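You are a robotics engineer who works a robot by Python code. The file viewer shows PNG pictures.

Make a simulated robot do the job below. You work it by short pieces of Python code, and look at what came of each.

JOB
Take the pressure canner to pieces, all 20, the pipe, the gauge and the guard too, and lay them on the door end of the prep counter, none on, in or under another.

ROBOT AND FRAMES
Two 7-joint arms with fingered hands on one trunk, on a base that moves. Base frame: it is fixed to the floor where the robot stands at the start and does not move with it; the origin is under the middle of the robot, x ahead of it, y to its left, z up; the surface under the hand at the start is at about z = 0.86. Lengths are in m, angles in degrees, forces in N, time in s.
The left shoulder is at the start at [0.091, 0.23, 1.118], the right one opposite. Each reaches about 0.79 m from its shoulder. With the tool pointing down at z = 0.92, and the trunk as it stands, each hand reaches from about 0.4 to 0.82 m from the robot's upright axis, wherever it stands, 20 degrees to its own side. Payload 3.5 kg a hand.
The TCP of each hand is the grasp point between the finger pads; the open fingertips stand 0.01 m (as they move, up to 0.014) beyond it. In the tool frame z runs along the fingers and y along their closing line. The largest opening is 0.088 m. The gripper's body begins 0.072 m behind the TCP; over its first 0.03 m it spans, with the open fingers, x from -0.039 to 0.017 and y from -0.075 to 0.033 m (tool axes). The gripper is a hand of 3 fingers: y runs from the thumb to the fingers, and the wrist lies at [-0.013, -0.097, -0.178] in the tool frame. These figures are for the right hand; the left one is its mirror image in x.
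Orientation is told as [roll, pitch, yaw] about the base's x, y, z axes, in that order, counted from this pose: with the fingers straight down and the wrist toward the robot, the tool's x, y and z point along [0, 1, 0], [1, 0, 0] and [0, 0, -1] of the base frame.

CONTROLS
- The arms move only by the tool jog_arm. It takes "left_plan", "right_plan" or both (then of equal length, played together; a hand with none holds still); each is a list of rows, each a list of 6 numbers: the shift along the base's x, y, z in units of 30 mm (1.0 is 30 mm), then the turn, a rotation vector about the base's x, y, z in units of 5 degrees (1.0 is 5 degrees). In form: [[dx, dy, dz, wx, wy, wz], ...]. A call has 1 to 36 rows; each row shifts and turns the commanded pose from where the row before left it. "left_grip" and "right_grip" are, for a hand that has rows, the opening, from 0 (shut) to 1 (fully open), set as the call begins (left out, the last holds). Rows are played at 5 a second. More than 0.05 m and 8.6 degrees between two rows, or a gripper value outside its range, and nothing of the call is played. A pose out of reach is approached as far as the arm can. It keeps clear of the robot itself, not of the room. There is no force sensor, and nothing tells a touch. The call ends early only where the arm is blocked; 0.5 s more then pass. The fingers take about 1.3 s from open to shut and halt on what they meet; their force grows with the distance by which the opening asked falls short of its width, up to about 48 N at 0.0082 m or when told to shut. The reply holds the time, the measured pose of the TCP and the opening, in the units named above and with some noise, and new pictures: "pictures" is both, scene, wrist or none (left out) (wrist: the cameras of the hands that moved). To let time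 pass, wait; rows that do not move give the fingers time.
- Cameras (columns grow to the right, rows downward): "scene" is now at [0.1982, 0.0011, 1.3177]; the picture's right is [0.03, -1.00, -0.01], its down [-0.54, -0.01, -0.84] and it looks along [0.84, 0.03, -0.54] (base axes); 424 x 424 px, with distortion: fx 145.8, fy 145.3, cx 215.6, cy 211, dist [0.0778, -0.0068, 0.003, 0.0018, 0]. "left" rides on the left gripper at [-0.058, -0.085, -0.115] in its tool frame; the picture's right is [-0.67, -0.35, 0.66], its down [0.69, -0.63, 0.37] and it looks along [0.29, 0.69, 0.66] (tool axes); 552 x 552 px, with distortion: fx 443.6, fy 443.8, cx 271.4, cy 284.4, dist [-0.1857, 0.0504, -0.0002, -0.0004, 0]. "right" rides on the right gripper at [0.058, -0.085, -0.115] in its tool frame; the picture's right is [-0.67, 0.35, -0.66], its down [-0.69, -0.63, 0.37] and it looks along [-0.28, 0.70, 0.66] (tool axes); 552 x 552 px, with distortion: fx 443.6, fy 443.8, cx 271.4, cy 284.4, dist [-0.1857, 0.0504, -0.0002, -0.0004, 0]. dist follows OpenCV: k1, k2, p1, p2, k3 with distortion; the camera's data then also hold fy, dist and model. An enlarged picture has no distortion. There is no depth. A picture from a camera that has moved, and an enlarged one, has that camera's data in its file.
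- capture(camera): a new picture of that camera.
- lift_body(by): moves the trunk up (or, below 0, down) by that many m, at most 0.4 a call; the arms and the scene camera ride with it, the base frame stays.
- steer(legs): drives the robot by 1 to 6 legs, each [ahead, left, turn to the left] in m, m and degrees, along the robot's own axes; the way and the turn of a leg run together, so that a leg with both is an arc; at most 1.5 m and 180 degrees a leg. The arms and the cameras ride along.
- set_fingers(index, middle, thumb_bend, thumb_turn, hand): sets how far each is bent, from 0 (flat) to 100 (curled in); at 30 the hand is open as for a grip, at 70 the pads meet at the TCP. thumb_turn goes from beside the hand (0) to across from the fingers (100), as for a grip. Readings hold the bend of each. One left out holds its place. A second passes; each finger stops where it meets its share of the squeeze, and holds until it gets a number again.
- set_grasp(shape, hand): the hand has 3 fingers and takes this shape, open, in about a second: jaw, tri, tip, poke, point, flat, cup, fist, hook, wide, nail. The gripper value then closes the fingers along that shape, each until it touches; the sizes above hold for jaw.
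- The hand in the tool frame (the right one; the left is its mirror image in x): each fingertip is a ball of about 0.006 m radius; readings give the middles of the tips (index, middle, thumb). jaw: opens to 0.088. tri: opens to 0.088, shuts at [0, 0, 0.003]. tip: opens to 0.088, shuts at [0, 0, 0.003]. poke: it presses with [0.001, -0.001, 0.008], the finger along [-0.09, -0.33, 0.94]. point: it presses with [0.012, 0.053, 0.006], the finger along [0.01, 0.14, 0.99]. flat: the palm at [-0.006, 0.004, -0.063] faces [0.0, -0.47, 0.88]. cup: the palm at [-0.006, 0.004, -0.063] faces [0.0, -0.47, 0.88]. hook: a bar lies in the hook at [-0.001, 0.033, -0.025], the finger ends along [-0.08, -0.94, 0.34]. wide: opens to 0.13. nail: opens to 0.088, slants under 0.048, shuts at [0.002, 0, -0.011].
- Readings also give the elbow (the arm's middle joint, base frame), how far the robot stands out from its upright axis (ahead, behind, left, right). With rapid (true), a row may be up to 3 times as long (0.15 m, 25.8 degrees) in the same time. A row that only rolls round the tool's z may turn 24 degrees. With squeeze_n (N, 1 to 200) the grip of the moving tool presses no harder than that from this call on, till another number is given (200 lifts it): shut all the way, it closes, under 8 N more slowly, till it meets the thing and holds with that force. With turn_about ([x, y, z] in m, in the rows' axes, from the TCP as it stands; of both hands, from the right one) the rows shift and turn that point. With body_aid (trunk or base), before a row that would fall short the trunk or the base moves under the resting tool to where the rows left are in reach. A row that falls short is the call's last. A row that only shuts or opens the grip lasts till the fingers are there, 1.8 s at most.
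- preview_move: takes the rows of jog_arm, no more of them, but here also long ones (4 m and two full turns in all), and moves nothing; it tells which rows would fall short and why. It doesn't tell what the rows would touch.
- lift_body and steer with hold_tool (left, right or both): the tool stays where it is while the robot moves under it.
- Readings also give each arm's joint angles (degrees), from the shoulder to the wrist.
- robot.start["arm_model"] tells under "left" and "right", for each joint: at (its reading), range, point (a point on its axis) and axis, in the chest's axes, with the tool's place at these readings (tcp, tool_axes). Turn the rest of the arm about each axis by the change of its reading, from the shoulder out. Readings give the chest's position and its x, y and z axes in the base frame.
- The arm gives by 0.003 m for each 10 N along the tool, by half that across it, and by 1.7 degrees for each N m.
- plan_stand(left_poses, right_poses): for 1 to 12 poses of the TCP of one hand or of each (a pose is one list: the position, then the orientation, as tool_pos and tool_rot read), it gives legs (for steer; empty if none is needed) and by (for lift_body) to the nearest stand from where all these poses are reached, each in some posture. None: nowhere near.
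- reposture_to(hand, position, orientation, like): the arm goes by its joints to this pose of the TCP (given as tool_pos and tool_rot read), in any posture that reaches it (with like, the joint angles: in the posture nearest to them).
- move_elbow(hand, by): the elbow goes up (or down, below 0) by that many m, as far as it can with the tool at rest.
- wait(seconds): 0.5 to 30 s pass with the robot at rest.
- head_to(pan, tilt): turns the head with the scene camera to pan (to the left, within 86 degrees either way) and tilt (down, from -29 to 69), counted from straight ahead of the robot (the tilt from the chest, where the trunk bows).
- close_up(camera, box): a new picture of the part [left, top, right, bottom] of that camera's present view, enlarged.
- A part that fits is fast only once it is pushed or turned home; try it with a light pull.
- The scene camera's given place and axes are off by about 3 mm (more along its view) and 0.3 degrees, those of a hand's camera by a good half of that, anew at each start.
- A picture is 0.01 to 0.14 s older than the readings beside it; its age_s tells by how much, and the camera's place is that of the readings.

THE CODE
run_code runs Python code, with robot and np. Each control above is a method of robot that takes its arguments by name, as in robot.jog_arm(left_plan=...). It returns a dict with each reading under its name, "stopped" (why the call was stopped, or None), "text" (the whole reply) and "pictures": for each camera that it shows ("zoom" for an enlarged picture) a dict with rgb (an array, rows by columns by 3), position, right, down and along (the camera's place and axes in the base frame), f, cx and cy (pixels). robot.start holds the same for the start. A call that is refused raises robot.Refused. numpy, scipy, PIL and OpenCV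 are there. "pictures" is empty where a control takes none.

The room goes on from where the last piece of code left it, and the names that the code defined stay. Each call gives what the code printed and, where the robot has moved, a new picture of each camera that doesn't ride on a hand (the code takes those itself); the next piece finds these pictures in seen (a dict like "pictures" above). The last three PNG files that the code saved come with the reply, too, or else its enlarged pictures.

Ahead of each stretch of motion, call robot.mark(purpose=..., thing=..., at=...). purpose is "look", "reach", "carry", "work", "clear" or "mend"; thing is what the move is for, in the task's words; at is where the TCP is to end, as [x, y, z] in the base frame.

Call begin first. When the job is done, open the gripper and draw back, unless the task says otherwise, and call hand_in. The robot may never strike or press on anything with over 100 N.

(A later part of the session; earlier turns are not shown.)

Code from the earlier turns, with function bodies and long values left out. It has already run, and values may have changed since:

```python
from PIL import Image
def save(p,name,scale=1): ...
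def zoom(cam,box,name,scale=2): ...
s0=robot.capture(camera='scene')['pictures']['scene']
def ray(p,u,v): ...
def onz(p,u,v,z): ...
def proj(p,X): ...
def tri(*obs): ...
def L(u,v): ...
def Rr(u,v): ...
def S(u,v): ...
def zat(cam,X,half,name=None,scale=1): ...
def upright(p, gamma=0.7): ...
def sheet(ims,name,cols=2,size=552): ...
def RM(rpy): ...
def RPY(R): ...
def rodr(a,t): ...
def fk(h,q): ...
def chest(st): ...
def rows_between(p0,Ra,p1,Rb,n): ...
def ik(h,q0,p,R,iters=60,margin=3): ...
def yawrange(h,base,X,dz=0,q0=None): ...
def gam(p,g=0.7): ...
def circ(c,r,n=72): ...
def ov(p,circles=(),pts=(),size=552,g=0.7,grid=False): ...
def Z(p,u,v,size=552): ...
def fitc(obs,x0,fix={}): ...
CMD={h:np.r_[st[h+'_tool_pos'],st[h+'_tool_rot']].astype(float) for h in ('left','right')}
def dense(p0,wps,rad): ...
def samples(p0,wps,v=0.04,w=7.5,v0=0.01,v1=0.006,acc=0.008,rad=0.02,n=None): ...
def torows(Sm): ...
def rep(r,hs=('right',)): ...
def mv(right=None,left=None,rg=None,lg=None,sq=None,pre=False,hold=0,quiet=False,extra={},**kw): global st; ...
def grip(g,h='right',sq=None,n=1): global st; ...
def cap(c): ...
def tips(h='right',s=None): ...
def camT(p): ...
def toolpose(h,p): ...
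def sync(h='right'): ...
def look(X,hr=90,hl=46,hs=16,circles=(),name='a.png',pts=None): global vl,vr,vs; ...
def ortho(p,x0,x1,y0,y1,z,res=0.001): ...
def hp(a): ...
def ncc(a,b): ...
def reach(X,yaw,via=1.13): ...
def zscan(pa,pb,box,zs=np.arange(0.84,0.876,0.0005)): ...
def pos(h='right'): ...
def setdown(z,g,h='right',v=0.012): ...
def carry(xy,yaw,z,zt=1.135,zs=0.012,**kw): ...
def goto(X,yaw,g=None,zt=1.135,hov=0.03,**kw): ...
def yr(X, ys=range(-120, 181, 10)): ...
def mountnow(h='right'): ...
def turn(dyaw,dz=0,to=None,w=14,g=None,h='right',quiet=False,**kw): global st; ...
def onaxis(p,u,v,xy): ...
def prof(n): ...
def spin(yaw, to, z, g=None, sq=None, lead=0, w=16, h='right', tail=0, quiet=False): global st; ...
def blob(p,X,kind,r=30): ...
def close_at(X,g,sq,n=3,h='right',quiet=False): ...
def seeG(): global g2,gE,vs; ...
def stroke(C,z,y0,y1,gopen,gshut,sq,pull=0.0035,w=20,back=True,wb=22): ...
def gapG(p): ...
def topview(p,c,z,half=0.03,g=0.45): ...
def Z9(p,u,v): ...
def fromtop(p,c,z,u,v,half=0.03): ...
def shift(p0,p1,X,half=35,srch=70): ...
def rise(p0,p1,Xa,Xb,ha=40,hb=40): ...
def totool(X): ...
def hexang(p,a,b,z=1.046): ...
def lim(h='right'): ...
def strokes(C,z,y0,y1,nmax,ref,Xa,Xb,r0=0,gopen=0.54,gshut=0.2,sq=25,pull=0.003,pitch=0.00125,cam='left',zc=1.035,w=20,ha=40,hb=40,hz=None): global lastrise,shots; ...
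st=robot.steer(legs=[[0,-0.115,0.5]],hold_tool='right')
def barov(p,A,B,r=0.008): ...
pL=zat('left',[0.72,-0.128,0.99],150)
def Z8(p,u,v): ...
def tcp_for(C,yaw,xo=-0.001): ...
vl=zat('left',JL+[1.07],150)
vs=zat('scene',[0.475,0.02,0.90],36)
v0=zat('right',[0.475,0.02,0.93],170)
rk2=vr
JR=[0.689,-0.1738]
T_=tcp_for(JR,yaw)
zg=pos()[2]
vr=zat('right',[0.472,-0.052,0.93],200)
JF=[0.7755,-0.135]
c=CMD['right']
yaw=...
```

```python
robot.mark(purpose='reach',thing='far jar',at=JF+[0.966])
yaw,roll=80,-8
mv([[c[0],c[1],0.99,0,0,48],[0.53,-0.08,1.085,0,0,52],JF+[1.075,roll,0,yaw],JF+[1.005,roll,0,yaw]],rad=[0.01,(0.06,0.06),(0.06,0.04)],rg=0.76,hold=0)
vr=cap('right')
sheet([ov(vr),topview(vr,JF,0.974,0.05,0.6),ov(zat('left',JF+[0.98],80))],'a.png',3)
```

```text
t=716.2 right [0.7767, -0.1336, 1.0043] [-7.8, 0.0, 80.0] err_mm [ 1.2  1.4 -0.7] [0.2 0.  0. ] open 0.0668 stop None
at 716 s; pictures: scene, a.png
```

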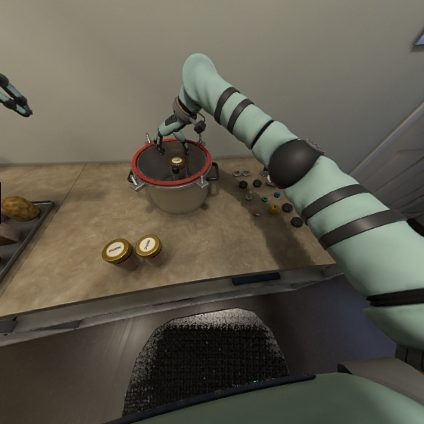

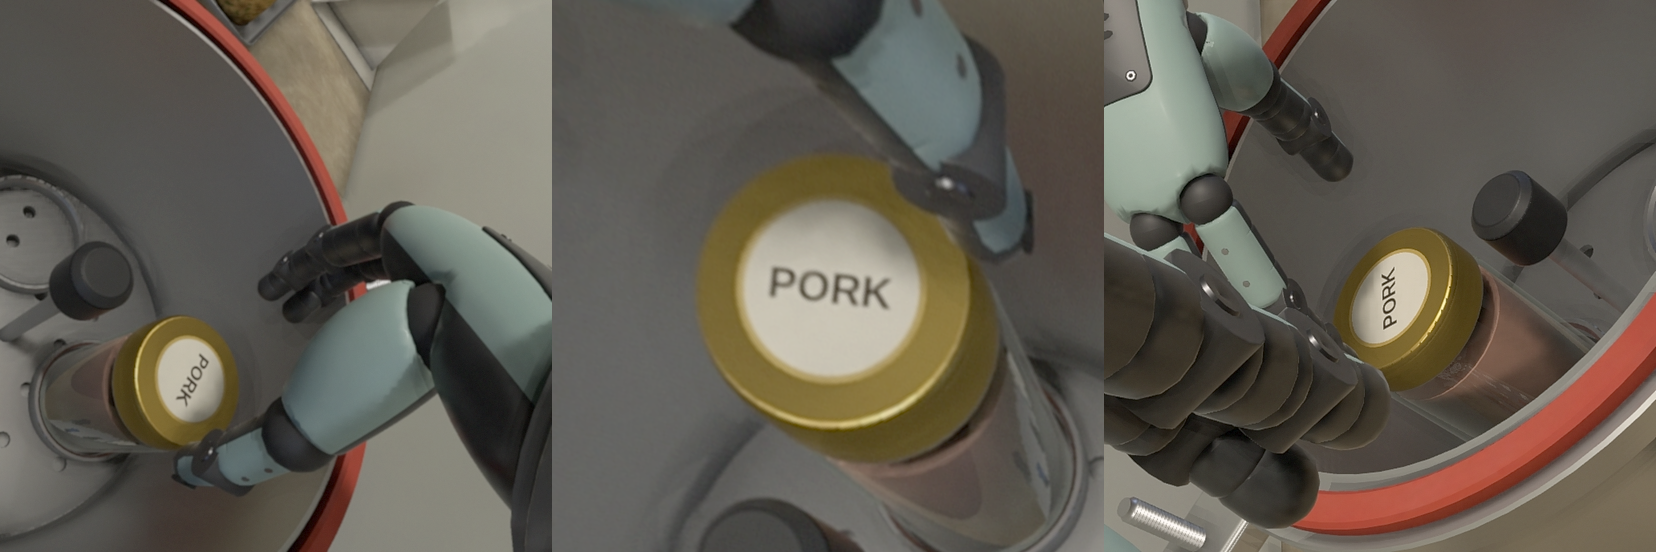

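```python
post,e=tri((vr,104,274),(rk2,107,281)); print('post',post,e)
JF=[0.774,-0.1355]
T_=tcp_for(JF,yaw); T_[0]-=0.0004; sync()
mv([T_+[0.9665,roll,0,yaw]],v=0.018)
close_at(T_+[0.9665],0.42,24); print(st['right_fingertips'])
assert 0.038<st['right_opening']<0.05
zg=pos()[2]
robot.mark(purpose='carry',thing='far jar',at=[0.468,-0.124,0.949])
c=CMD['right'].copy()
mv([[c[0],c[1],1.0,roll,0,yaw],[c[0]-0.012,c[1],1.15,roll,0,60],[0.58,-0.125,1.15,roll,0,52],[0.468,-0.124,1.11,roll,0,50],[0.468,-0.124,0.961,roll,0,50]],rad=[0.01,(0.025,0.03),0.05,(0.04,0.08)],v=0.03,acc=0.005,v0=0.004,v1=0.006); print(st['right_fingertips'])
assert 0.038<st['right_opening']<0.047
c=CMD['right'].copy(); c[2]+=zg-0.0180-pos()[2]
mv([c],v=0.005,v0=0.003,v1=0.002); print(st['right_fingertips'])
vr=zat('right',[0.468,-0.124,0.93],200); sheet([ov(vr)],'a.png',1)
```

```text
post [ 0.7198 -0.1308  0.9873] [0.0001, 0.0001]
t=717.3 right [0.773, -0.136, 0.9656] [-7.8, 0.0, 80.0] err_mm [ 0.4 -0.7 -0.9] [0.2 0.  0. ] open 0.0668 stop None
t=719.5 right [0.771, -0.1351, 0.9668] [-7.8, 0.0, 80.0] err_mm [-1.6  0.2  0.3] [0.2 0.  0. ] open 0.0421 stop None
[[0.0047, 0.0299, 0.0035], [-0.0081, 0.0302, 0.0035], [0.0001, -0.0298, 0.0027]]
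t=725.8 right [0.4678, -0.1231, 0.9618] [-7.8, -0.2, 49.7] err_mm [-0.2  0.9  0.8] [ 0.2 -0.2 -0.3] open 0.0409 stop None
[[0.0055, 0.0283, 0.0029], [-0.0105, 0.03, 0.0031], [0.0001, -0.0298, 0.0027]]
t=726.8 right [0.4674, -0.1239, 0.9496] [-7.8, -0.1, 49.7] err_mm [-0.6  0.1  1.6] [ 0.2 -0.1 -0.3] open 0.0409 stop None
[[0.0055, 0.0283, 0.0029], [-0.0105, 0.03, 0.0031], [0.0001, -0.0298, 0.0027]]
at 727 s; pictures: scene, a.png
```

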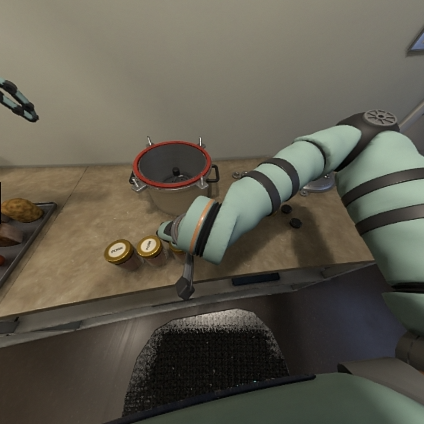

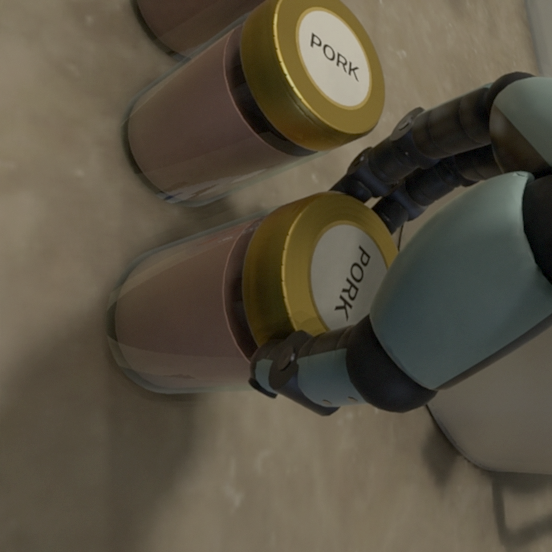

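```python
ps=cap('scene'); pl=cap('left'); pr=cap('right')
q=robot.close_up(camera='scene',box=[130,110,370,350])['pictures']['zoom']
sheet([q,pl,pr,ps],'a.png',2,700)
```

```text
at 727 s; pictures: a.png
```

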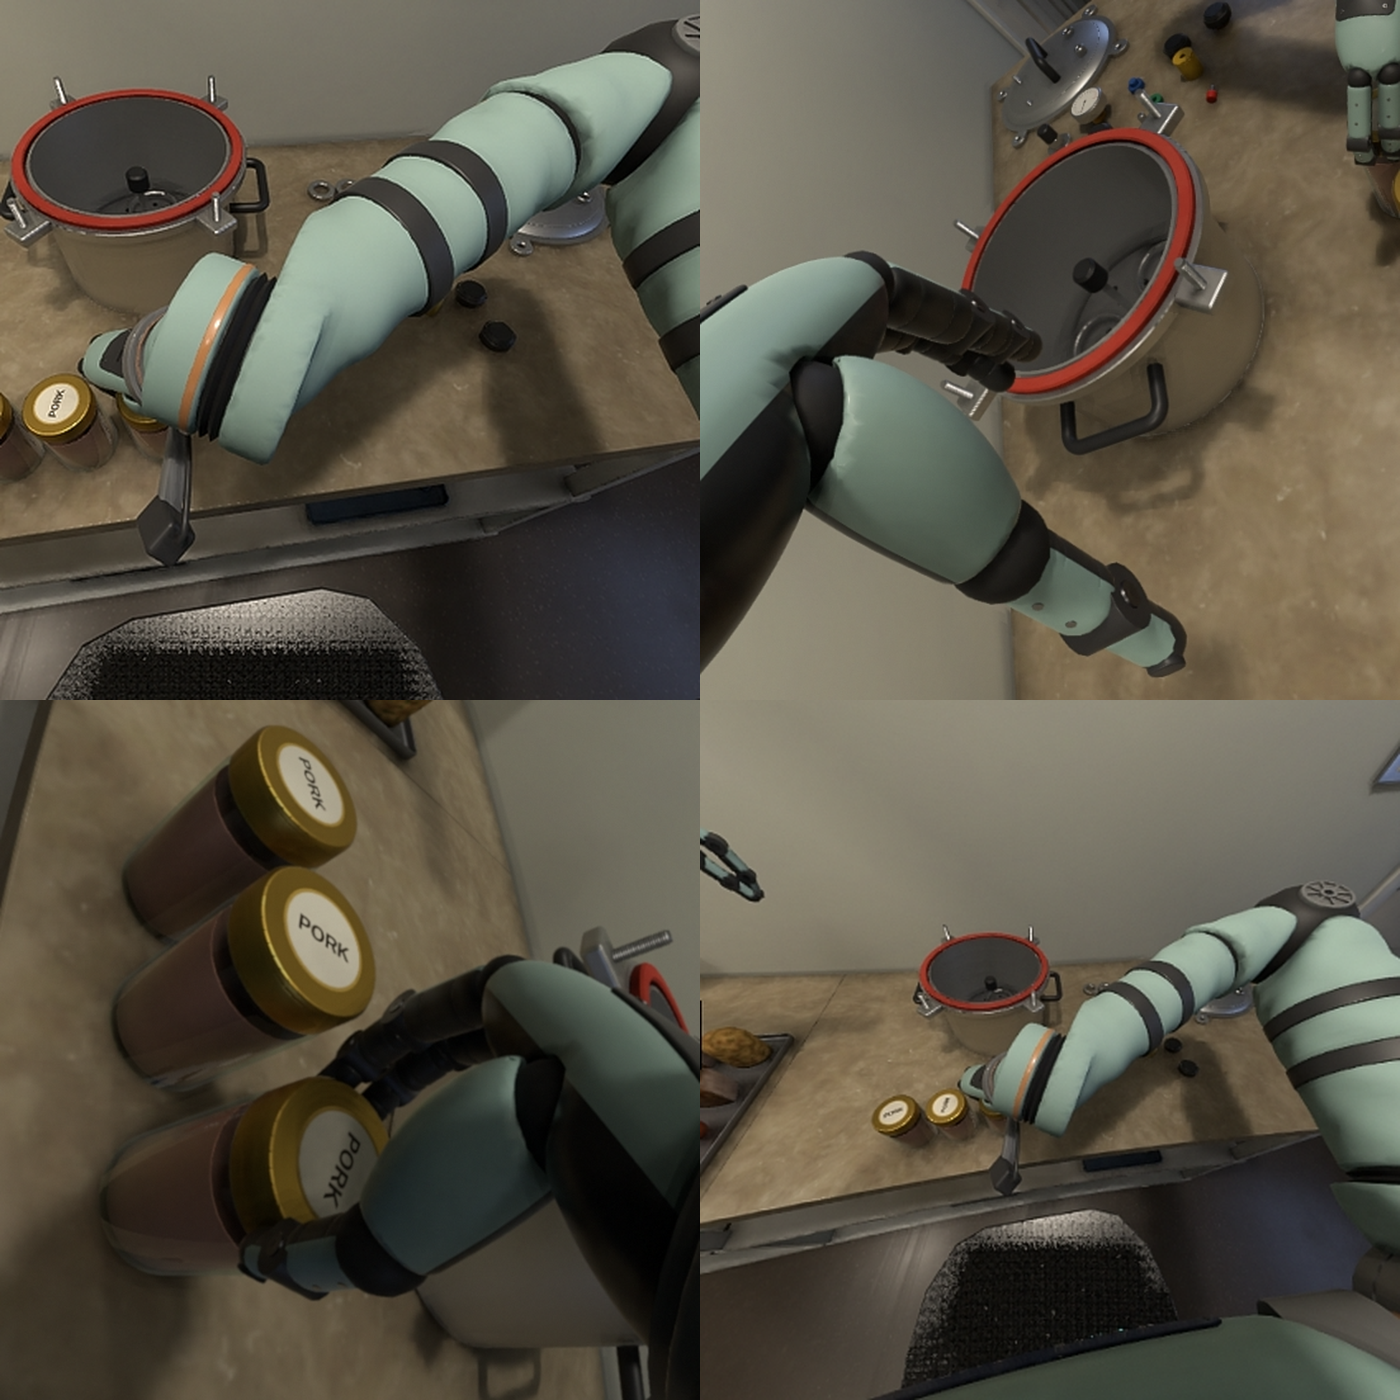

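```python
def pv_path(wps,h='right',start=None):
    P_=[np.array(CMD[h] if start is None else start,float)]+[np.array(w,float) for w in wps]
    rows=torows(np.array(P_))
    return robot.preview_move(**{h+'_plan':rows})['text']
K=np.array([0.7200,-0.1305])
for yk,yp in [(40,40),(40,60),(50,80),(30,0),(20,-30),(40,90)]:
    w=[[0.468,-0.124,1.06,0,0,50],[K[0],K[1],1.08,0,0,yk],[K[0],K[1],0.98,0,0,yk],[K[0],K[1],1.17,0,0,yk],[0.49,-0.285,1.16,0,0,yp],[0.49,-0.285,0.965,0,0,yp]]
    print(yk,yp,pv_path(w)[:400]); print()
```

```text
40 40 every row is in reach
right fingertips at the last pose, as now bent (base frame): [[0.507, -0.263, 0.963], [0.519, -0.274, 0.963], [0.467, -0.304, 0.963]]

40 60 every row is in reach
right fingertips at the last pose, as now bent (base frame): [[0.498, -0.258, 0.963], [0.513, -0.264, 0.963], [0.475, -0.311, 0.963]]

50 80 every row is in reach
right fingertips at the last pose, as now bent (base frame): [[0.489, -0.257, 0.963], [0.505, -0.257, 0.963], [0.484, -0.315, 0.963]]

30 0 right hand would fall short: row 6 (row 6: joint 4, 6 at its end (1 is at the shoulder); short by 0.062 m and 0.0 degrees; the last pose is in reach with the trunk moved by -0.05 m; with body_aid the robot looks for a place from which the rows are in reach)
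right fingertips at the last pose, as now bent (base frame): [[0.518, -0.279, 0.963], [0.52, -0.295, 0.963], [0.46, -0.285, 0.963]]

20 -30 every row is in reach
right fingertips at the last pose, as now bent (base frame): [[0.517, -0.294, 0.963], [0.511, -0.309, 0.963], [0.464, -0.27, 0.963]]

40 90 every row is in reach
right fingertips at the last pose, as now bent (base frame): [[0.484, -0.257, 0.963], [0.5, -0.255, 0.963], [0.49, -0.315, 0.963]]
at 727 s; pictures: scene
```

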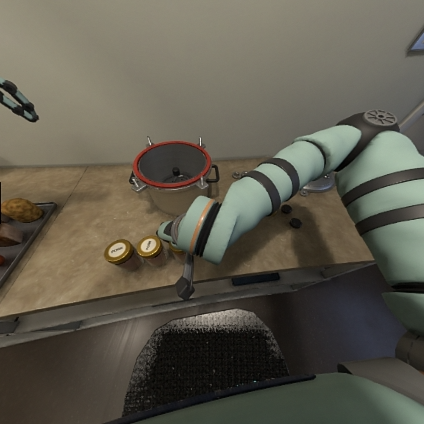

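```python
robot.mark(purpose='clear',thing='jar',at=[0.468,-0.124,1.02])
grip(0.74,n=3)
sync()
t=tcp_for(K,50)
robot.mark(purpose='reach',thing='rack',at=[t[0],t[1],0.98])
mv([[0.468,-0.124,1.075,-3,0,50],[t[0],t[1],1.085,0,0,50],[t[0],t[1],1.015,0,0,50]],rad=[(0.07,0.06),(0.06,0.05)])
look([K[0],K[1],0.986],hr=110,hl=46,hs=16,circles=[([K[0],K[1],0.986],0.011)])
pr=cap('right'); sheet([gam(pr,0.6)],'b.png',1,900)
```

```text
t=728.4 right [0.4674, -0.1239, 0.9492] [-7.9, -0.1, 49.7] err_mm [-0.6  0.1  1.2] [ 0.1 -0.1 -0.3] open 0.0648 stop None
t=731.6 right [0.7196, -0.1307, 1.0143] [-0.1, 0.2, 50.0] err_mm [ 0.4 -0.8 -0.7] [-0.1  0.2  0. ] open 0.065 stop None
at 732 s; pictures: scene, a.png, b.png
```

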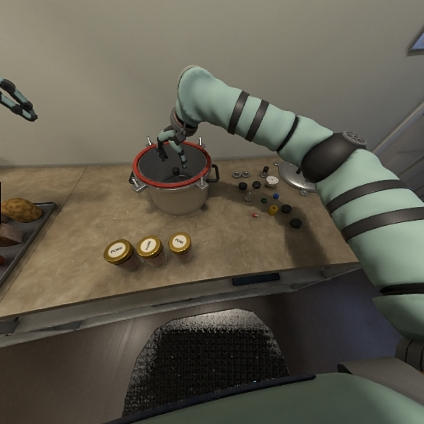

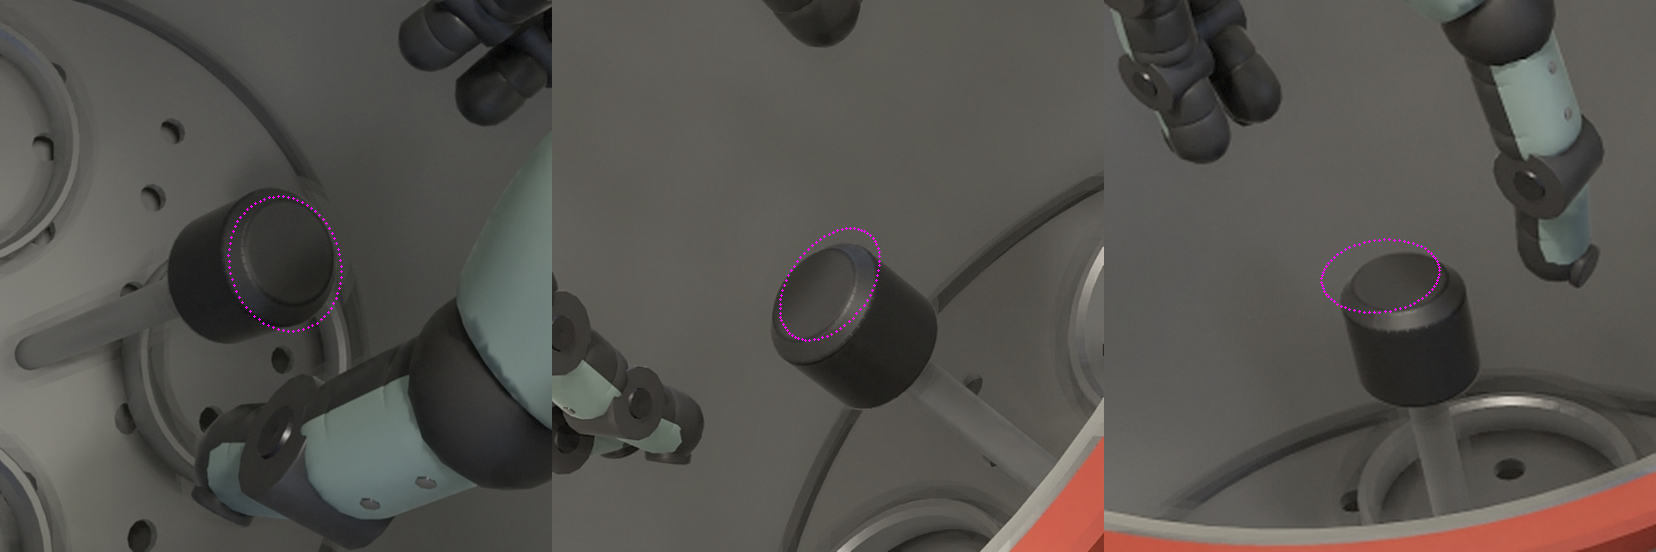

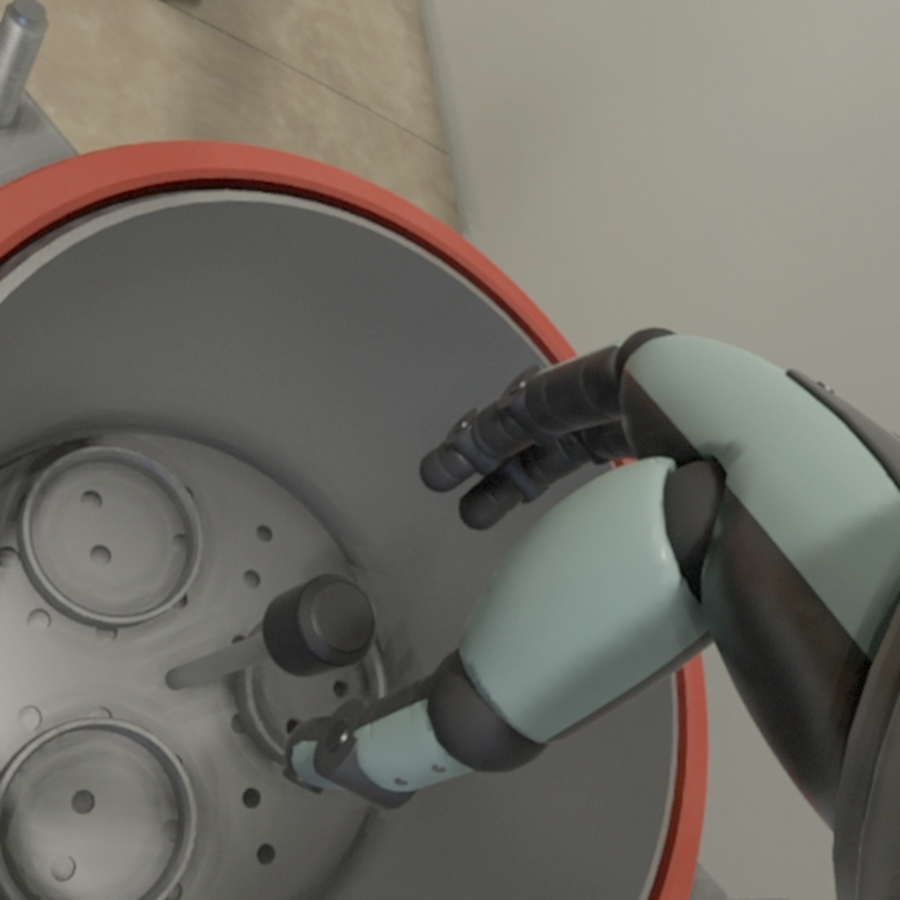

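```python
print(tri(Z(vr,288,250),Z(vl,818,292)), tri(Z(vr,288,250),Z(vs,1403,281)), tri(Z(vr,288,250),Z(vl,818,292),Z(vs,1403,281)))
for z in (0.984,0.986,0.988): print(onz(*Z(vr,288,250),z).round(4), onz(*Z(vl,818,292),z).round(4))
print(onz(*Z(vr,32,354),0.878).round(4), tips('right'))
```

```text
(array([ 0.7208, -0.1286,  0.987 ]), [0.001, 0.001]) (array([ 0.7199, -0.1315,  0.9855]), [0.0031, 0.0031]) (array([ 0.722 , -0.1313,  0.9843]), [0.0032, 0.0013, 0.0031])
[ 0.7218 -0.128   0.984 ] [ 0.7236 -0.1326  0.984 ]
[ 0.7204 -0.1285  0.986 ] [ 0.7225 -0.1304  0.986 ]
[ 0.719  -0.1289  0.988 ] [ 0.7214 -0.1283  0.988 ]
[ 0.7213 -0.1288  0.878 ] [[ 0.7407 -0.0983  1.0111]
 [ 0.7525 -0.1073  1.0103]
 [ 0.6938 -0.1616  1.0121]]
at 732 s; pictures: none, as the robot has not moved
```

```python
K=np.array([0.7207,-0.1288]); t=tcp_for(K,50)
sync()
robot.mark(purpose='reach',thing='rack',at=[t[0],t[1],0.978])
mv([[t[0],t[1],0.978,0,0,50]],rg=0.45,v=0.02,v1=0.004)
close_at([t[0],t[1],0.978],0.0,18,n=4)
look([K[0],K[1],0.98],hr=110,hl=46,hs=16)
print(tips('right'), st['right_fingertips'])
```

```text
t=732.6 right [0.7185, -0.1281, 0.9773] [-0.2, 0.2, 50.0] err_mm [-1.4  0.1 -0.7] [-0.2  0.2  0. ] open 0.0368 stop None
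t=734.4 right [0.721, -0.1274, 0.9786] [-0.1, 0.2, 50.0] err_mm [1.1 0.8 0.6] [-0.1  0.2  0. ] open 0.0169 stop None
[[ 0.7249 -0.1139  0.9755]
 [ 0.7384 -0.1221  0.9755]
 [ 0.7113 -0.138   0.977 ]] [[0.0057, 0.0128, 0.003], [-0.0099, 0.0152, 0.0031], [0.0006, -0.0143, 0.0016]]
at 734 s; pictures: scene, a.png
```

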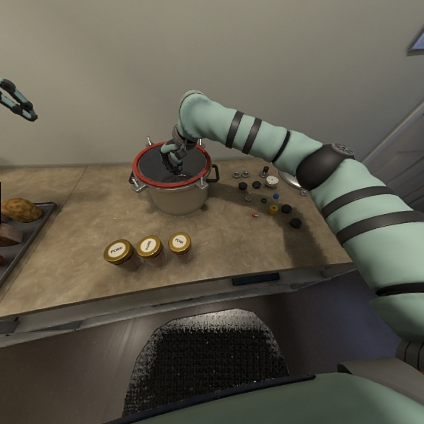

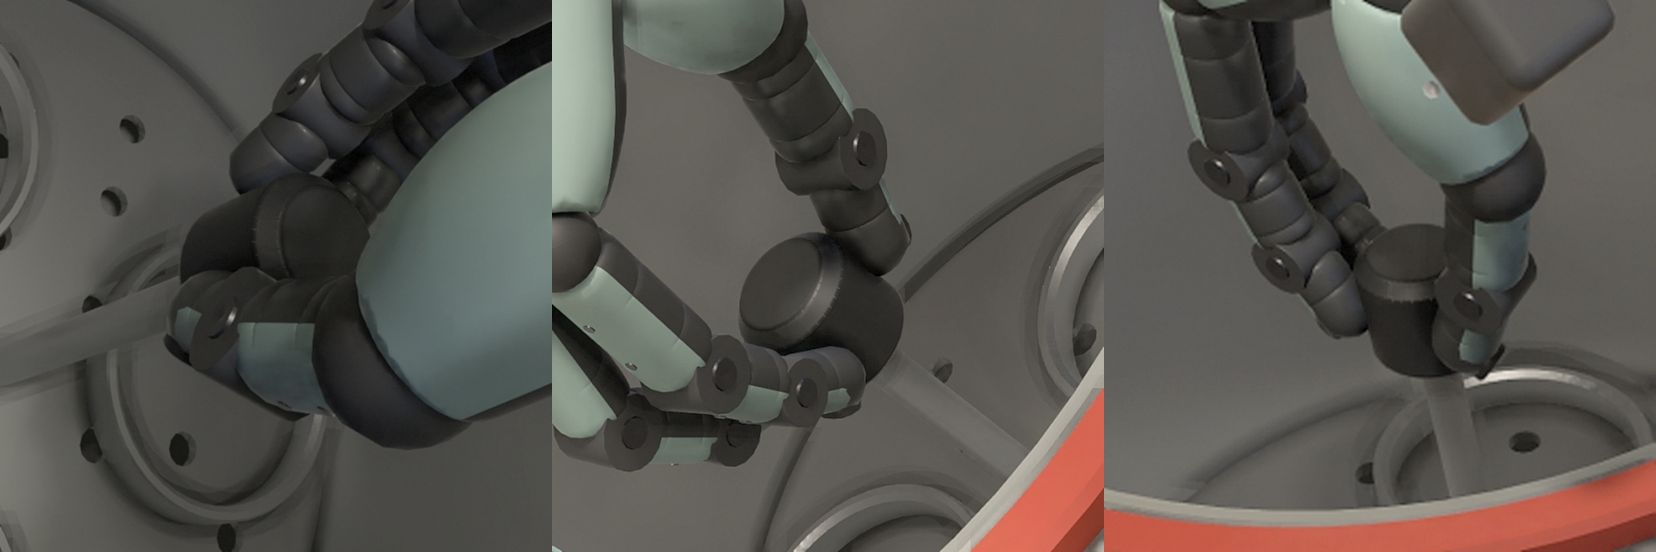

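```python
robot.mark(purpose='carry',thing='rack',at=[0.49,-0.285,0.966])
c=CMD['right'].copy(); c[2]=1.08
mv([c],v=0.016,v0=0.004,v1=0.008,acc=0.004)
X=pos('right')
pr=cap('right'); vl=zat('left',[0.72,-0.129,1.02],130); vs=zat('scene',[0.72,-0.129,1.0],50)
zp=0.878+X[2]-0.9786
cs=[([0.7207,-0.1288,zp],0.094),([0.7208,-0.1295,1.014],0.099)]
sheet([ov(p,cs,size=700) for p in (pr,vl,vs)],'a.png',3,700)
```

```text
t=736.5 right [0.7223, -0.1274, 1.0822] [-0.1, 0.2, 50.0] err_mm [2.4 0.8 2.2] [-0.1  0.2  0. ] open 0.0159 stop None
at 736 s; pictures: scene
```

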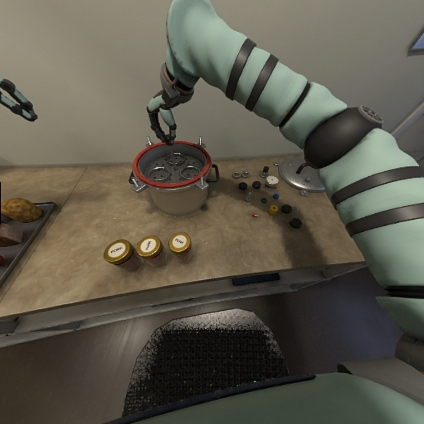

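View a.png

```text
The path a.png is not an absolute path, it should start with `/`. Maybe you meant /a.png?
```

```python
import os; print(os.getcwd())
sheet([ov(p,cs,size=700) for p in (pr,vl,vs)],'c.png',3,700)
```

```text
/workdir/runs/start0
at 736 s; pictures: none, as the robot has not moved
```

```python
sheet([ov(p,cs) for p in (pr,vl,vs)],'a.png',3)
print(os.listdir('.')[:20])
```

```text
['now.json', '.link', 's0.png', 'r.png', '.new', 'a.png', '.mark', 'c.png', '.shown', 'z1.png', 's1.png', 'l.png', 'printed.txt', 'pics', 'b.png']
at 736 s; pictures: a.png
```

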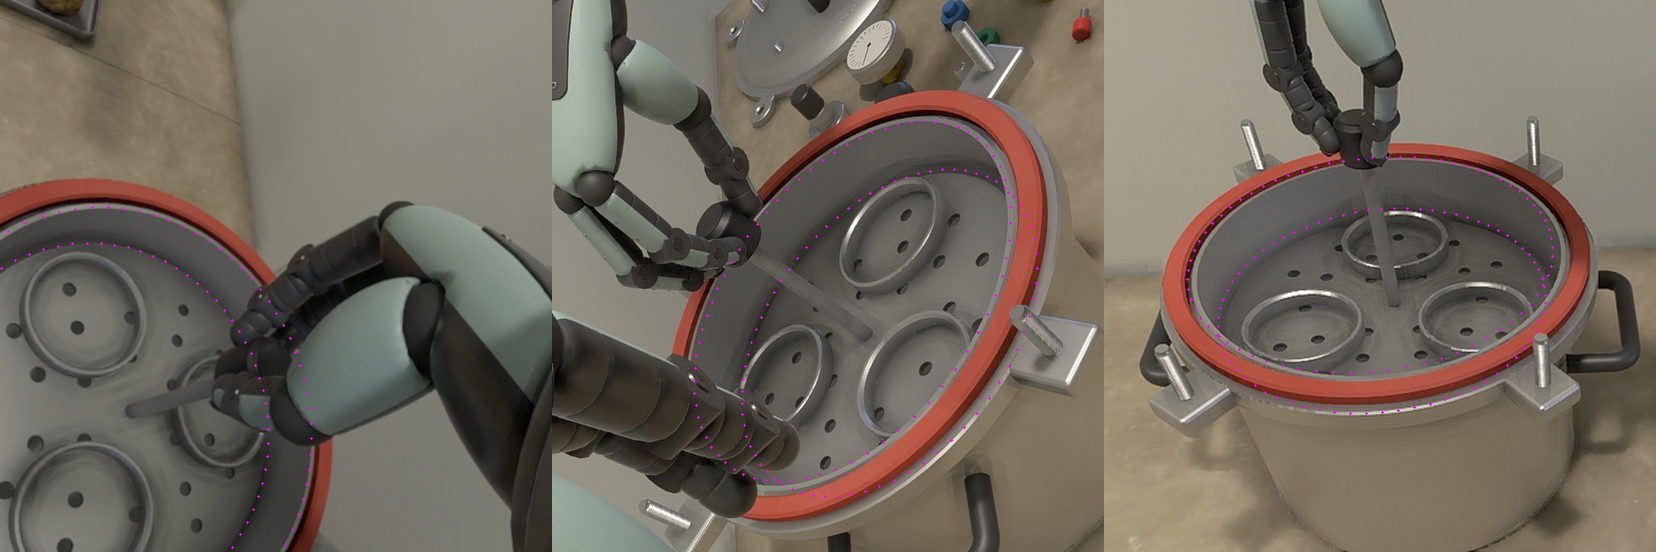

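```python
c=CMD['right'].copy()
D=np.array([0.491,-0.283])
mv([[c[0],c[1],1.19,0,0,50],[D[0],D[1],1.175,0,0,56],[D[0],D[1],0.995,0,0,56]],rad=[(0.035,0.05),(0.045,0.06)],v=0.028,v0=0.008,acc=0.005,v1=0.006)
X=pos('right'); zp=0.878+X[2]-0.9786
pr=cap('right'); vl=zat('left',[D[0],D[1],0.92],130); vs=zat('scene',[D[0],D[1],0.9],50)
cs=[([X[0],X[1],zp],0.094)]
sheet([ov(p,cs) for p in (pr,vl,vs)],'a.png',3)
vp=zat('left',[0.72,-0.129,1.0],130); vq=zat('scene',[0.72,-0.129,1.0],50)
sheet([gam(vp,0.6),gam(vq,0.6)],'b.png',2)
```

```text
t=741.5 right [0.4912, -0.2831, 0.9959] [0.3, 0.2, 55.8] err_mm [ 0.2 -0.1  0.9] [ 0.3  0.2 -0.2] open 0.0001 stop None
at 742 s; pictures: scene, a.png, b.png
```

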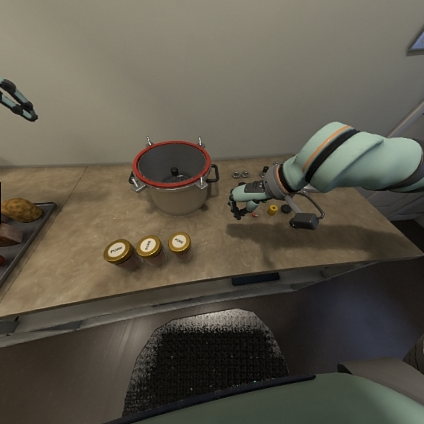

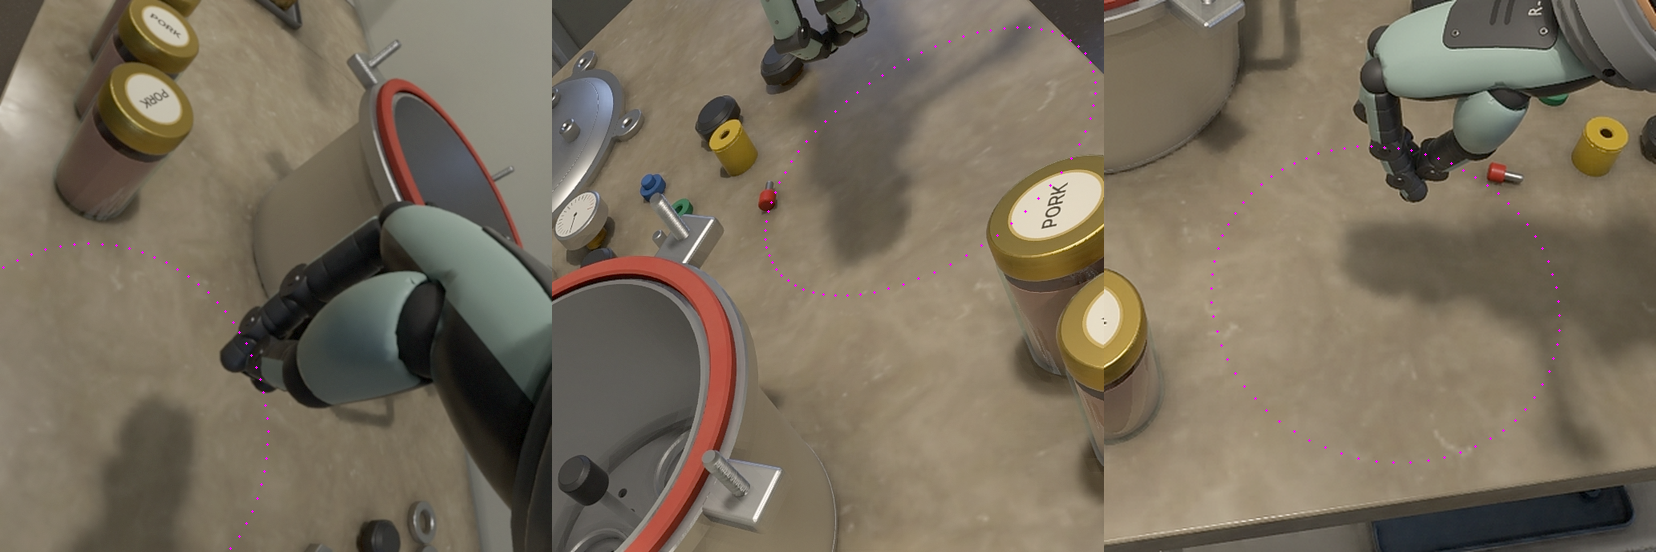

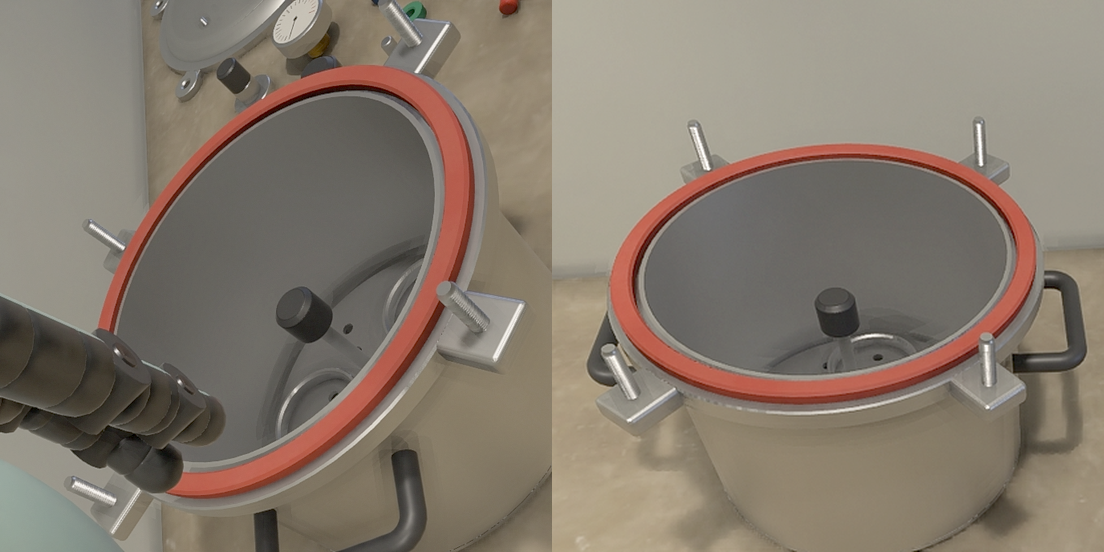

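```python
im=Image.open('c.png'); print(im.size)
crops=[im.crop((240,380,440,580)),im.crop((700+130,190,700+330,390)),im.crop((1400+220,70,1400+420,270))]
sheet(crops,'a.png',3)
vl=zat('left',[0.72,-0.129,0.98],46); vs=zat('scene',[0.72,-0.129,0.98],16)
cs=[([0.7207,-0.1288,0.987],0.0085)]
v2=zat('left',[0.72,-0.129,1.0],130)
sheet([ov(vl,cs),ov(vs,cs),ov(v2,[([0.7208,-0.1295,1.014],0.099)])],'b.png',3)
```

```text
(2100, 700)
at 742 s; pictures: a.png, b.png
```

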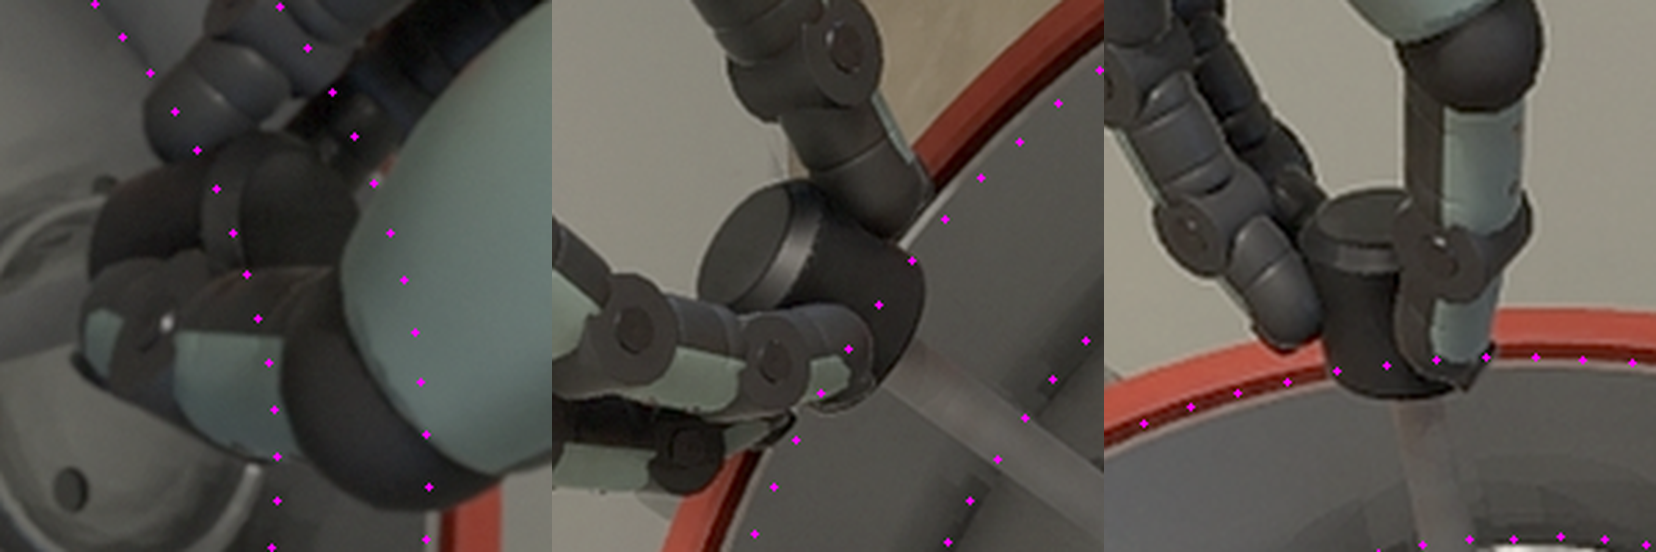

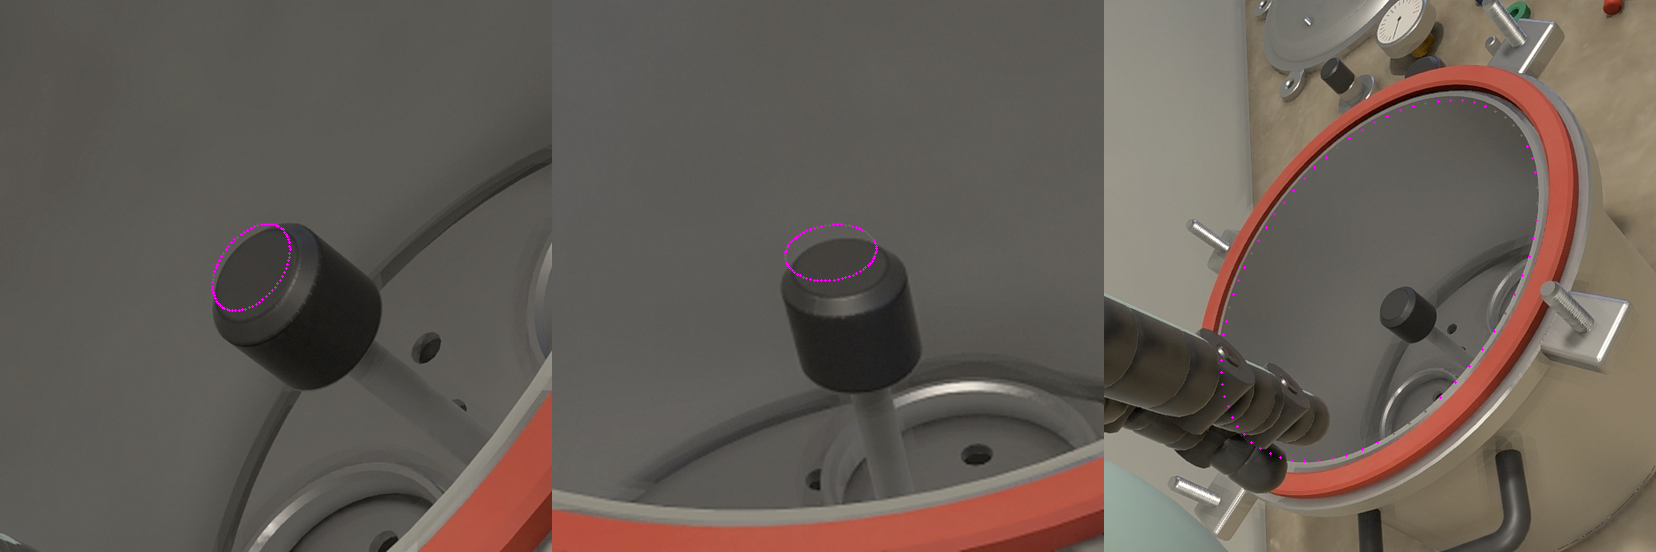

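```python
print(tri(Z(vl,259,271),Z(vs,837,266)))
K=np.array([0.7192,-0.1270]); t=tcp_for(K,50,xo=-0.002)
sync(); c=CMD['right'].copy()
robot.mark(purpose='mend',thing='rack',at=[t[0],t[1],0.957])
mv([[c[0],c[1],1.08,0,0,55],[t[0],t[1],1.09,0,0,50],[t[0],t[1],1.012,0,0,50]],rad=[(0.07,0.08),(0.06,0.05)],rg=0.5)
look([K[0],K[1],0.98],hr=130,hl=46,hs=16,circles=[([K[0],K[1],0.987],0.0085)])
```

```text
(array([ 0.7205, -0.1294,  0.9843]), [0.0003, 0.0003])
t=744.5 right [0.7184, -0.1235, 1.0118] [0.3, 0.2, 50.0] err_mm [ 0.7  2.2 -0.2] [0.3 0.2 0. ] open 0.0437 stop None
at 745 s; pictures: scene, a.png
```

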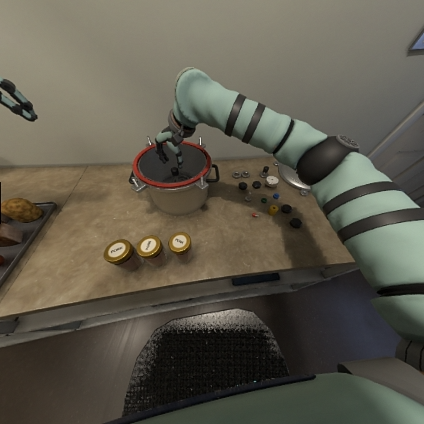

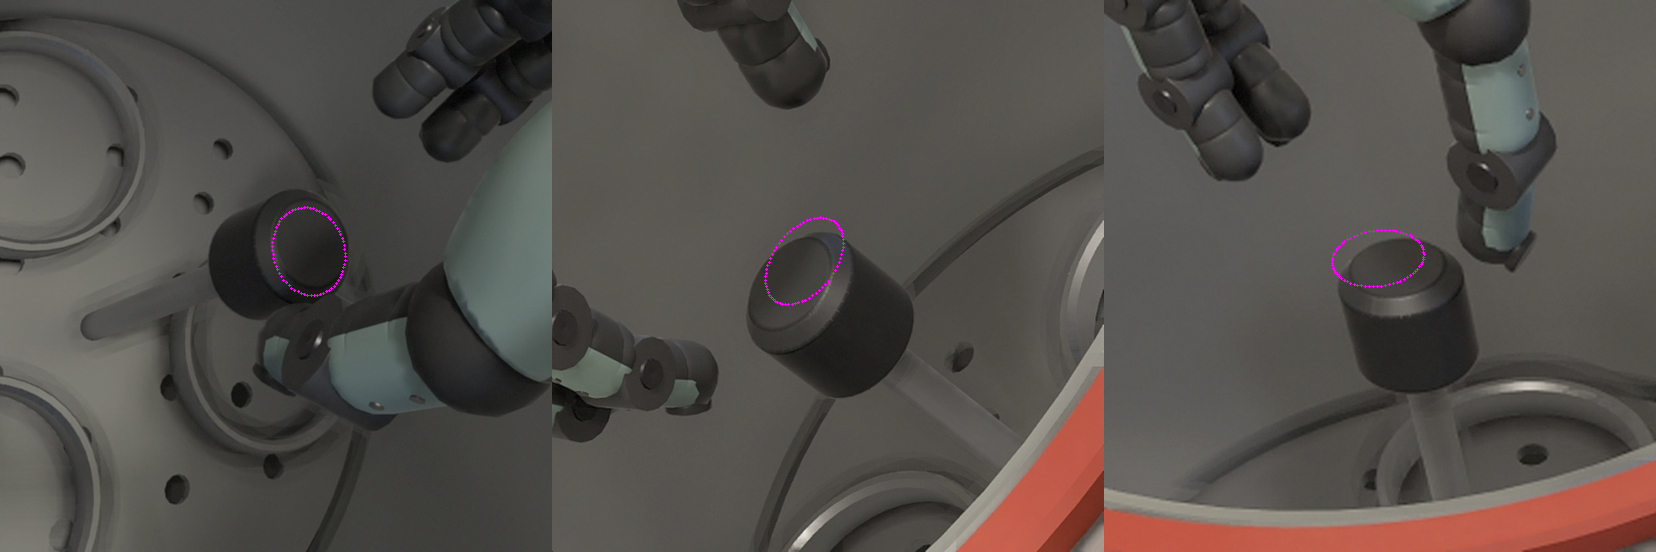

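```python
print(tri(Z(vr,309,245),Z(vl,798,282)), onz(*Z(vr,309,245),0.987).round(4), onz(*Z(vr,96,325),0.878).round(4))
C=onz(*Z(vr,309,245),0.987)[:2]
cs=[([C[0],C[1],0.987],0.0088),([C[0],C[1],0.985],0.011),([C[0],C[1],0.967],0.011),([C[0],C[1],0.878],0.004),([C[0],C[1],0.955],0.004)]
sheet([ov(p,cs) for p in (vr,vl,vs)],'a.png',3)
```

```text
(array([ 0.7217, -0.1254,  0.9847]), [0.0007, 0.0007]) [ 0.7191 -0.1259  0.987 ] [ 0.7214 -0.125   0.878 ]
at 745 s; pictures: a.png
```

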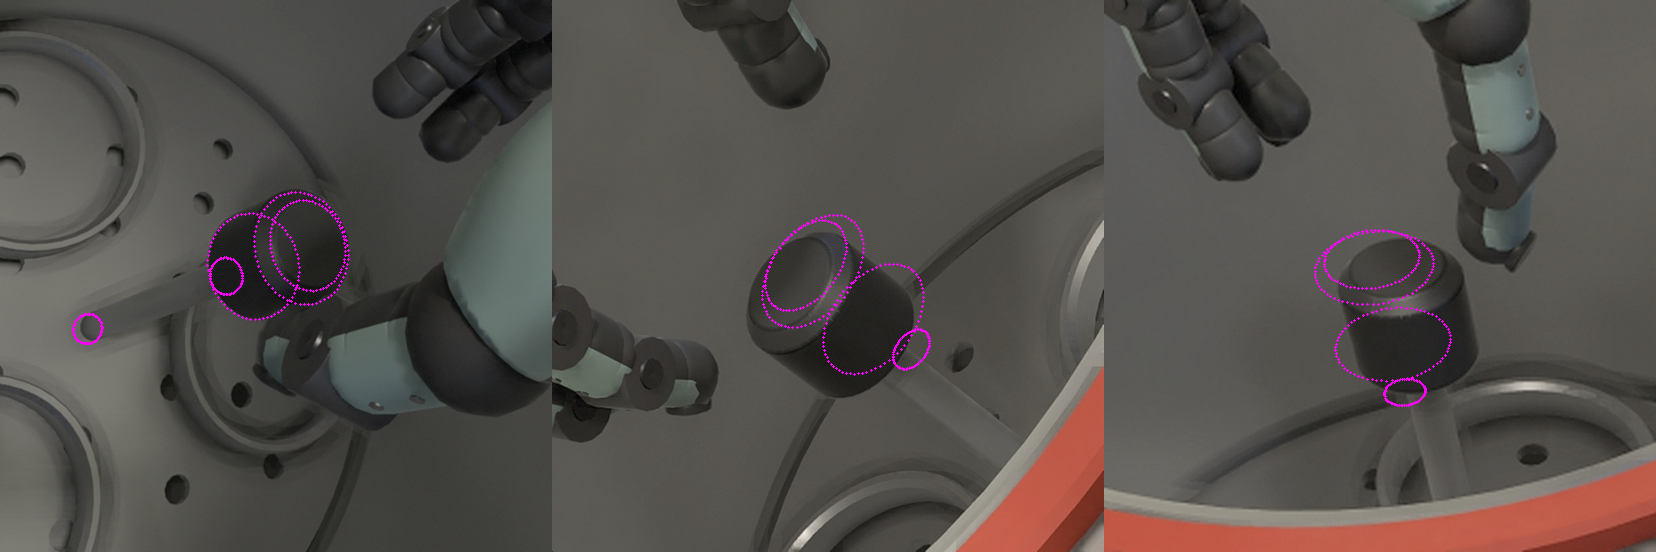

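```python
K=np.array([0.7210,-0.1255]); t=tcp_for(K,50,xo=-0.001)
sync()
mv([[t[0],t[1],0.995,0,0,50],[t[0],t[1],0.956,0,0,50]],v=0.02,v1=0.004,rad=0.008)
close_at([t[0],t[1],0.956],0.0,20,n=4)
look([K[0],K[1],0.965],hr=110,hl=46,hs=16)
print(tips('right'), st['right_fingertips'])
```

```text
t=745.6 right [0.7193, -0.1253, 0.9558] [0.3, 0.2, 50.0] err_mm [-0.9 -0.4 -0.2] [0.3 0.2 0. ] open 0.0437 stop None
t=748.9 right [0.7211, -0.126, 0.9562] [0.3, 0.2, 50.0] err_mm [ 0.9 -1.1  0.2] [0.3 0.2 0. ] open 0.0034 stop None
[[ 0.7212 -0.1185  0.9528]
 [ 0.729  -0.132   0.9564]
 [ 0.7174 -0.1324  0.9555]] [[0.0047, 0.0058, 0.0034], [-0.0099, 0.0005, -0.0003], [-0.0013, -0.0073, 0.0007]]
at 749 s; pictures: scene, a.png
```

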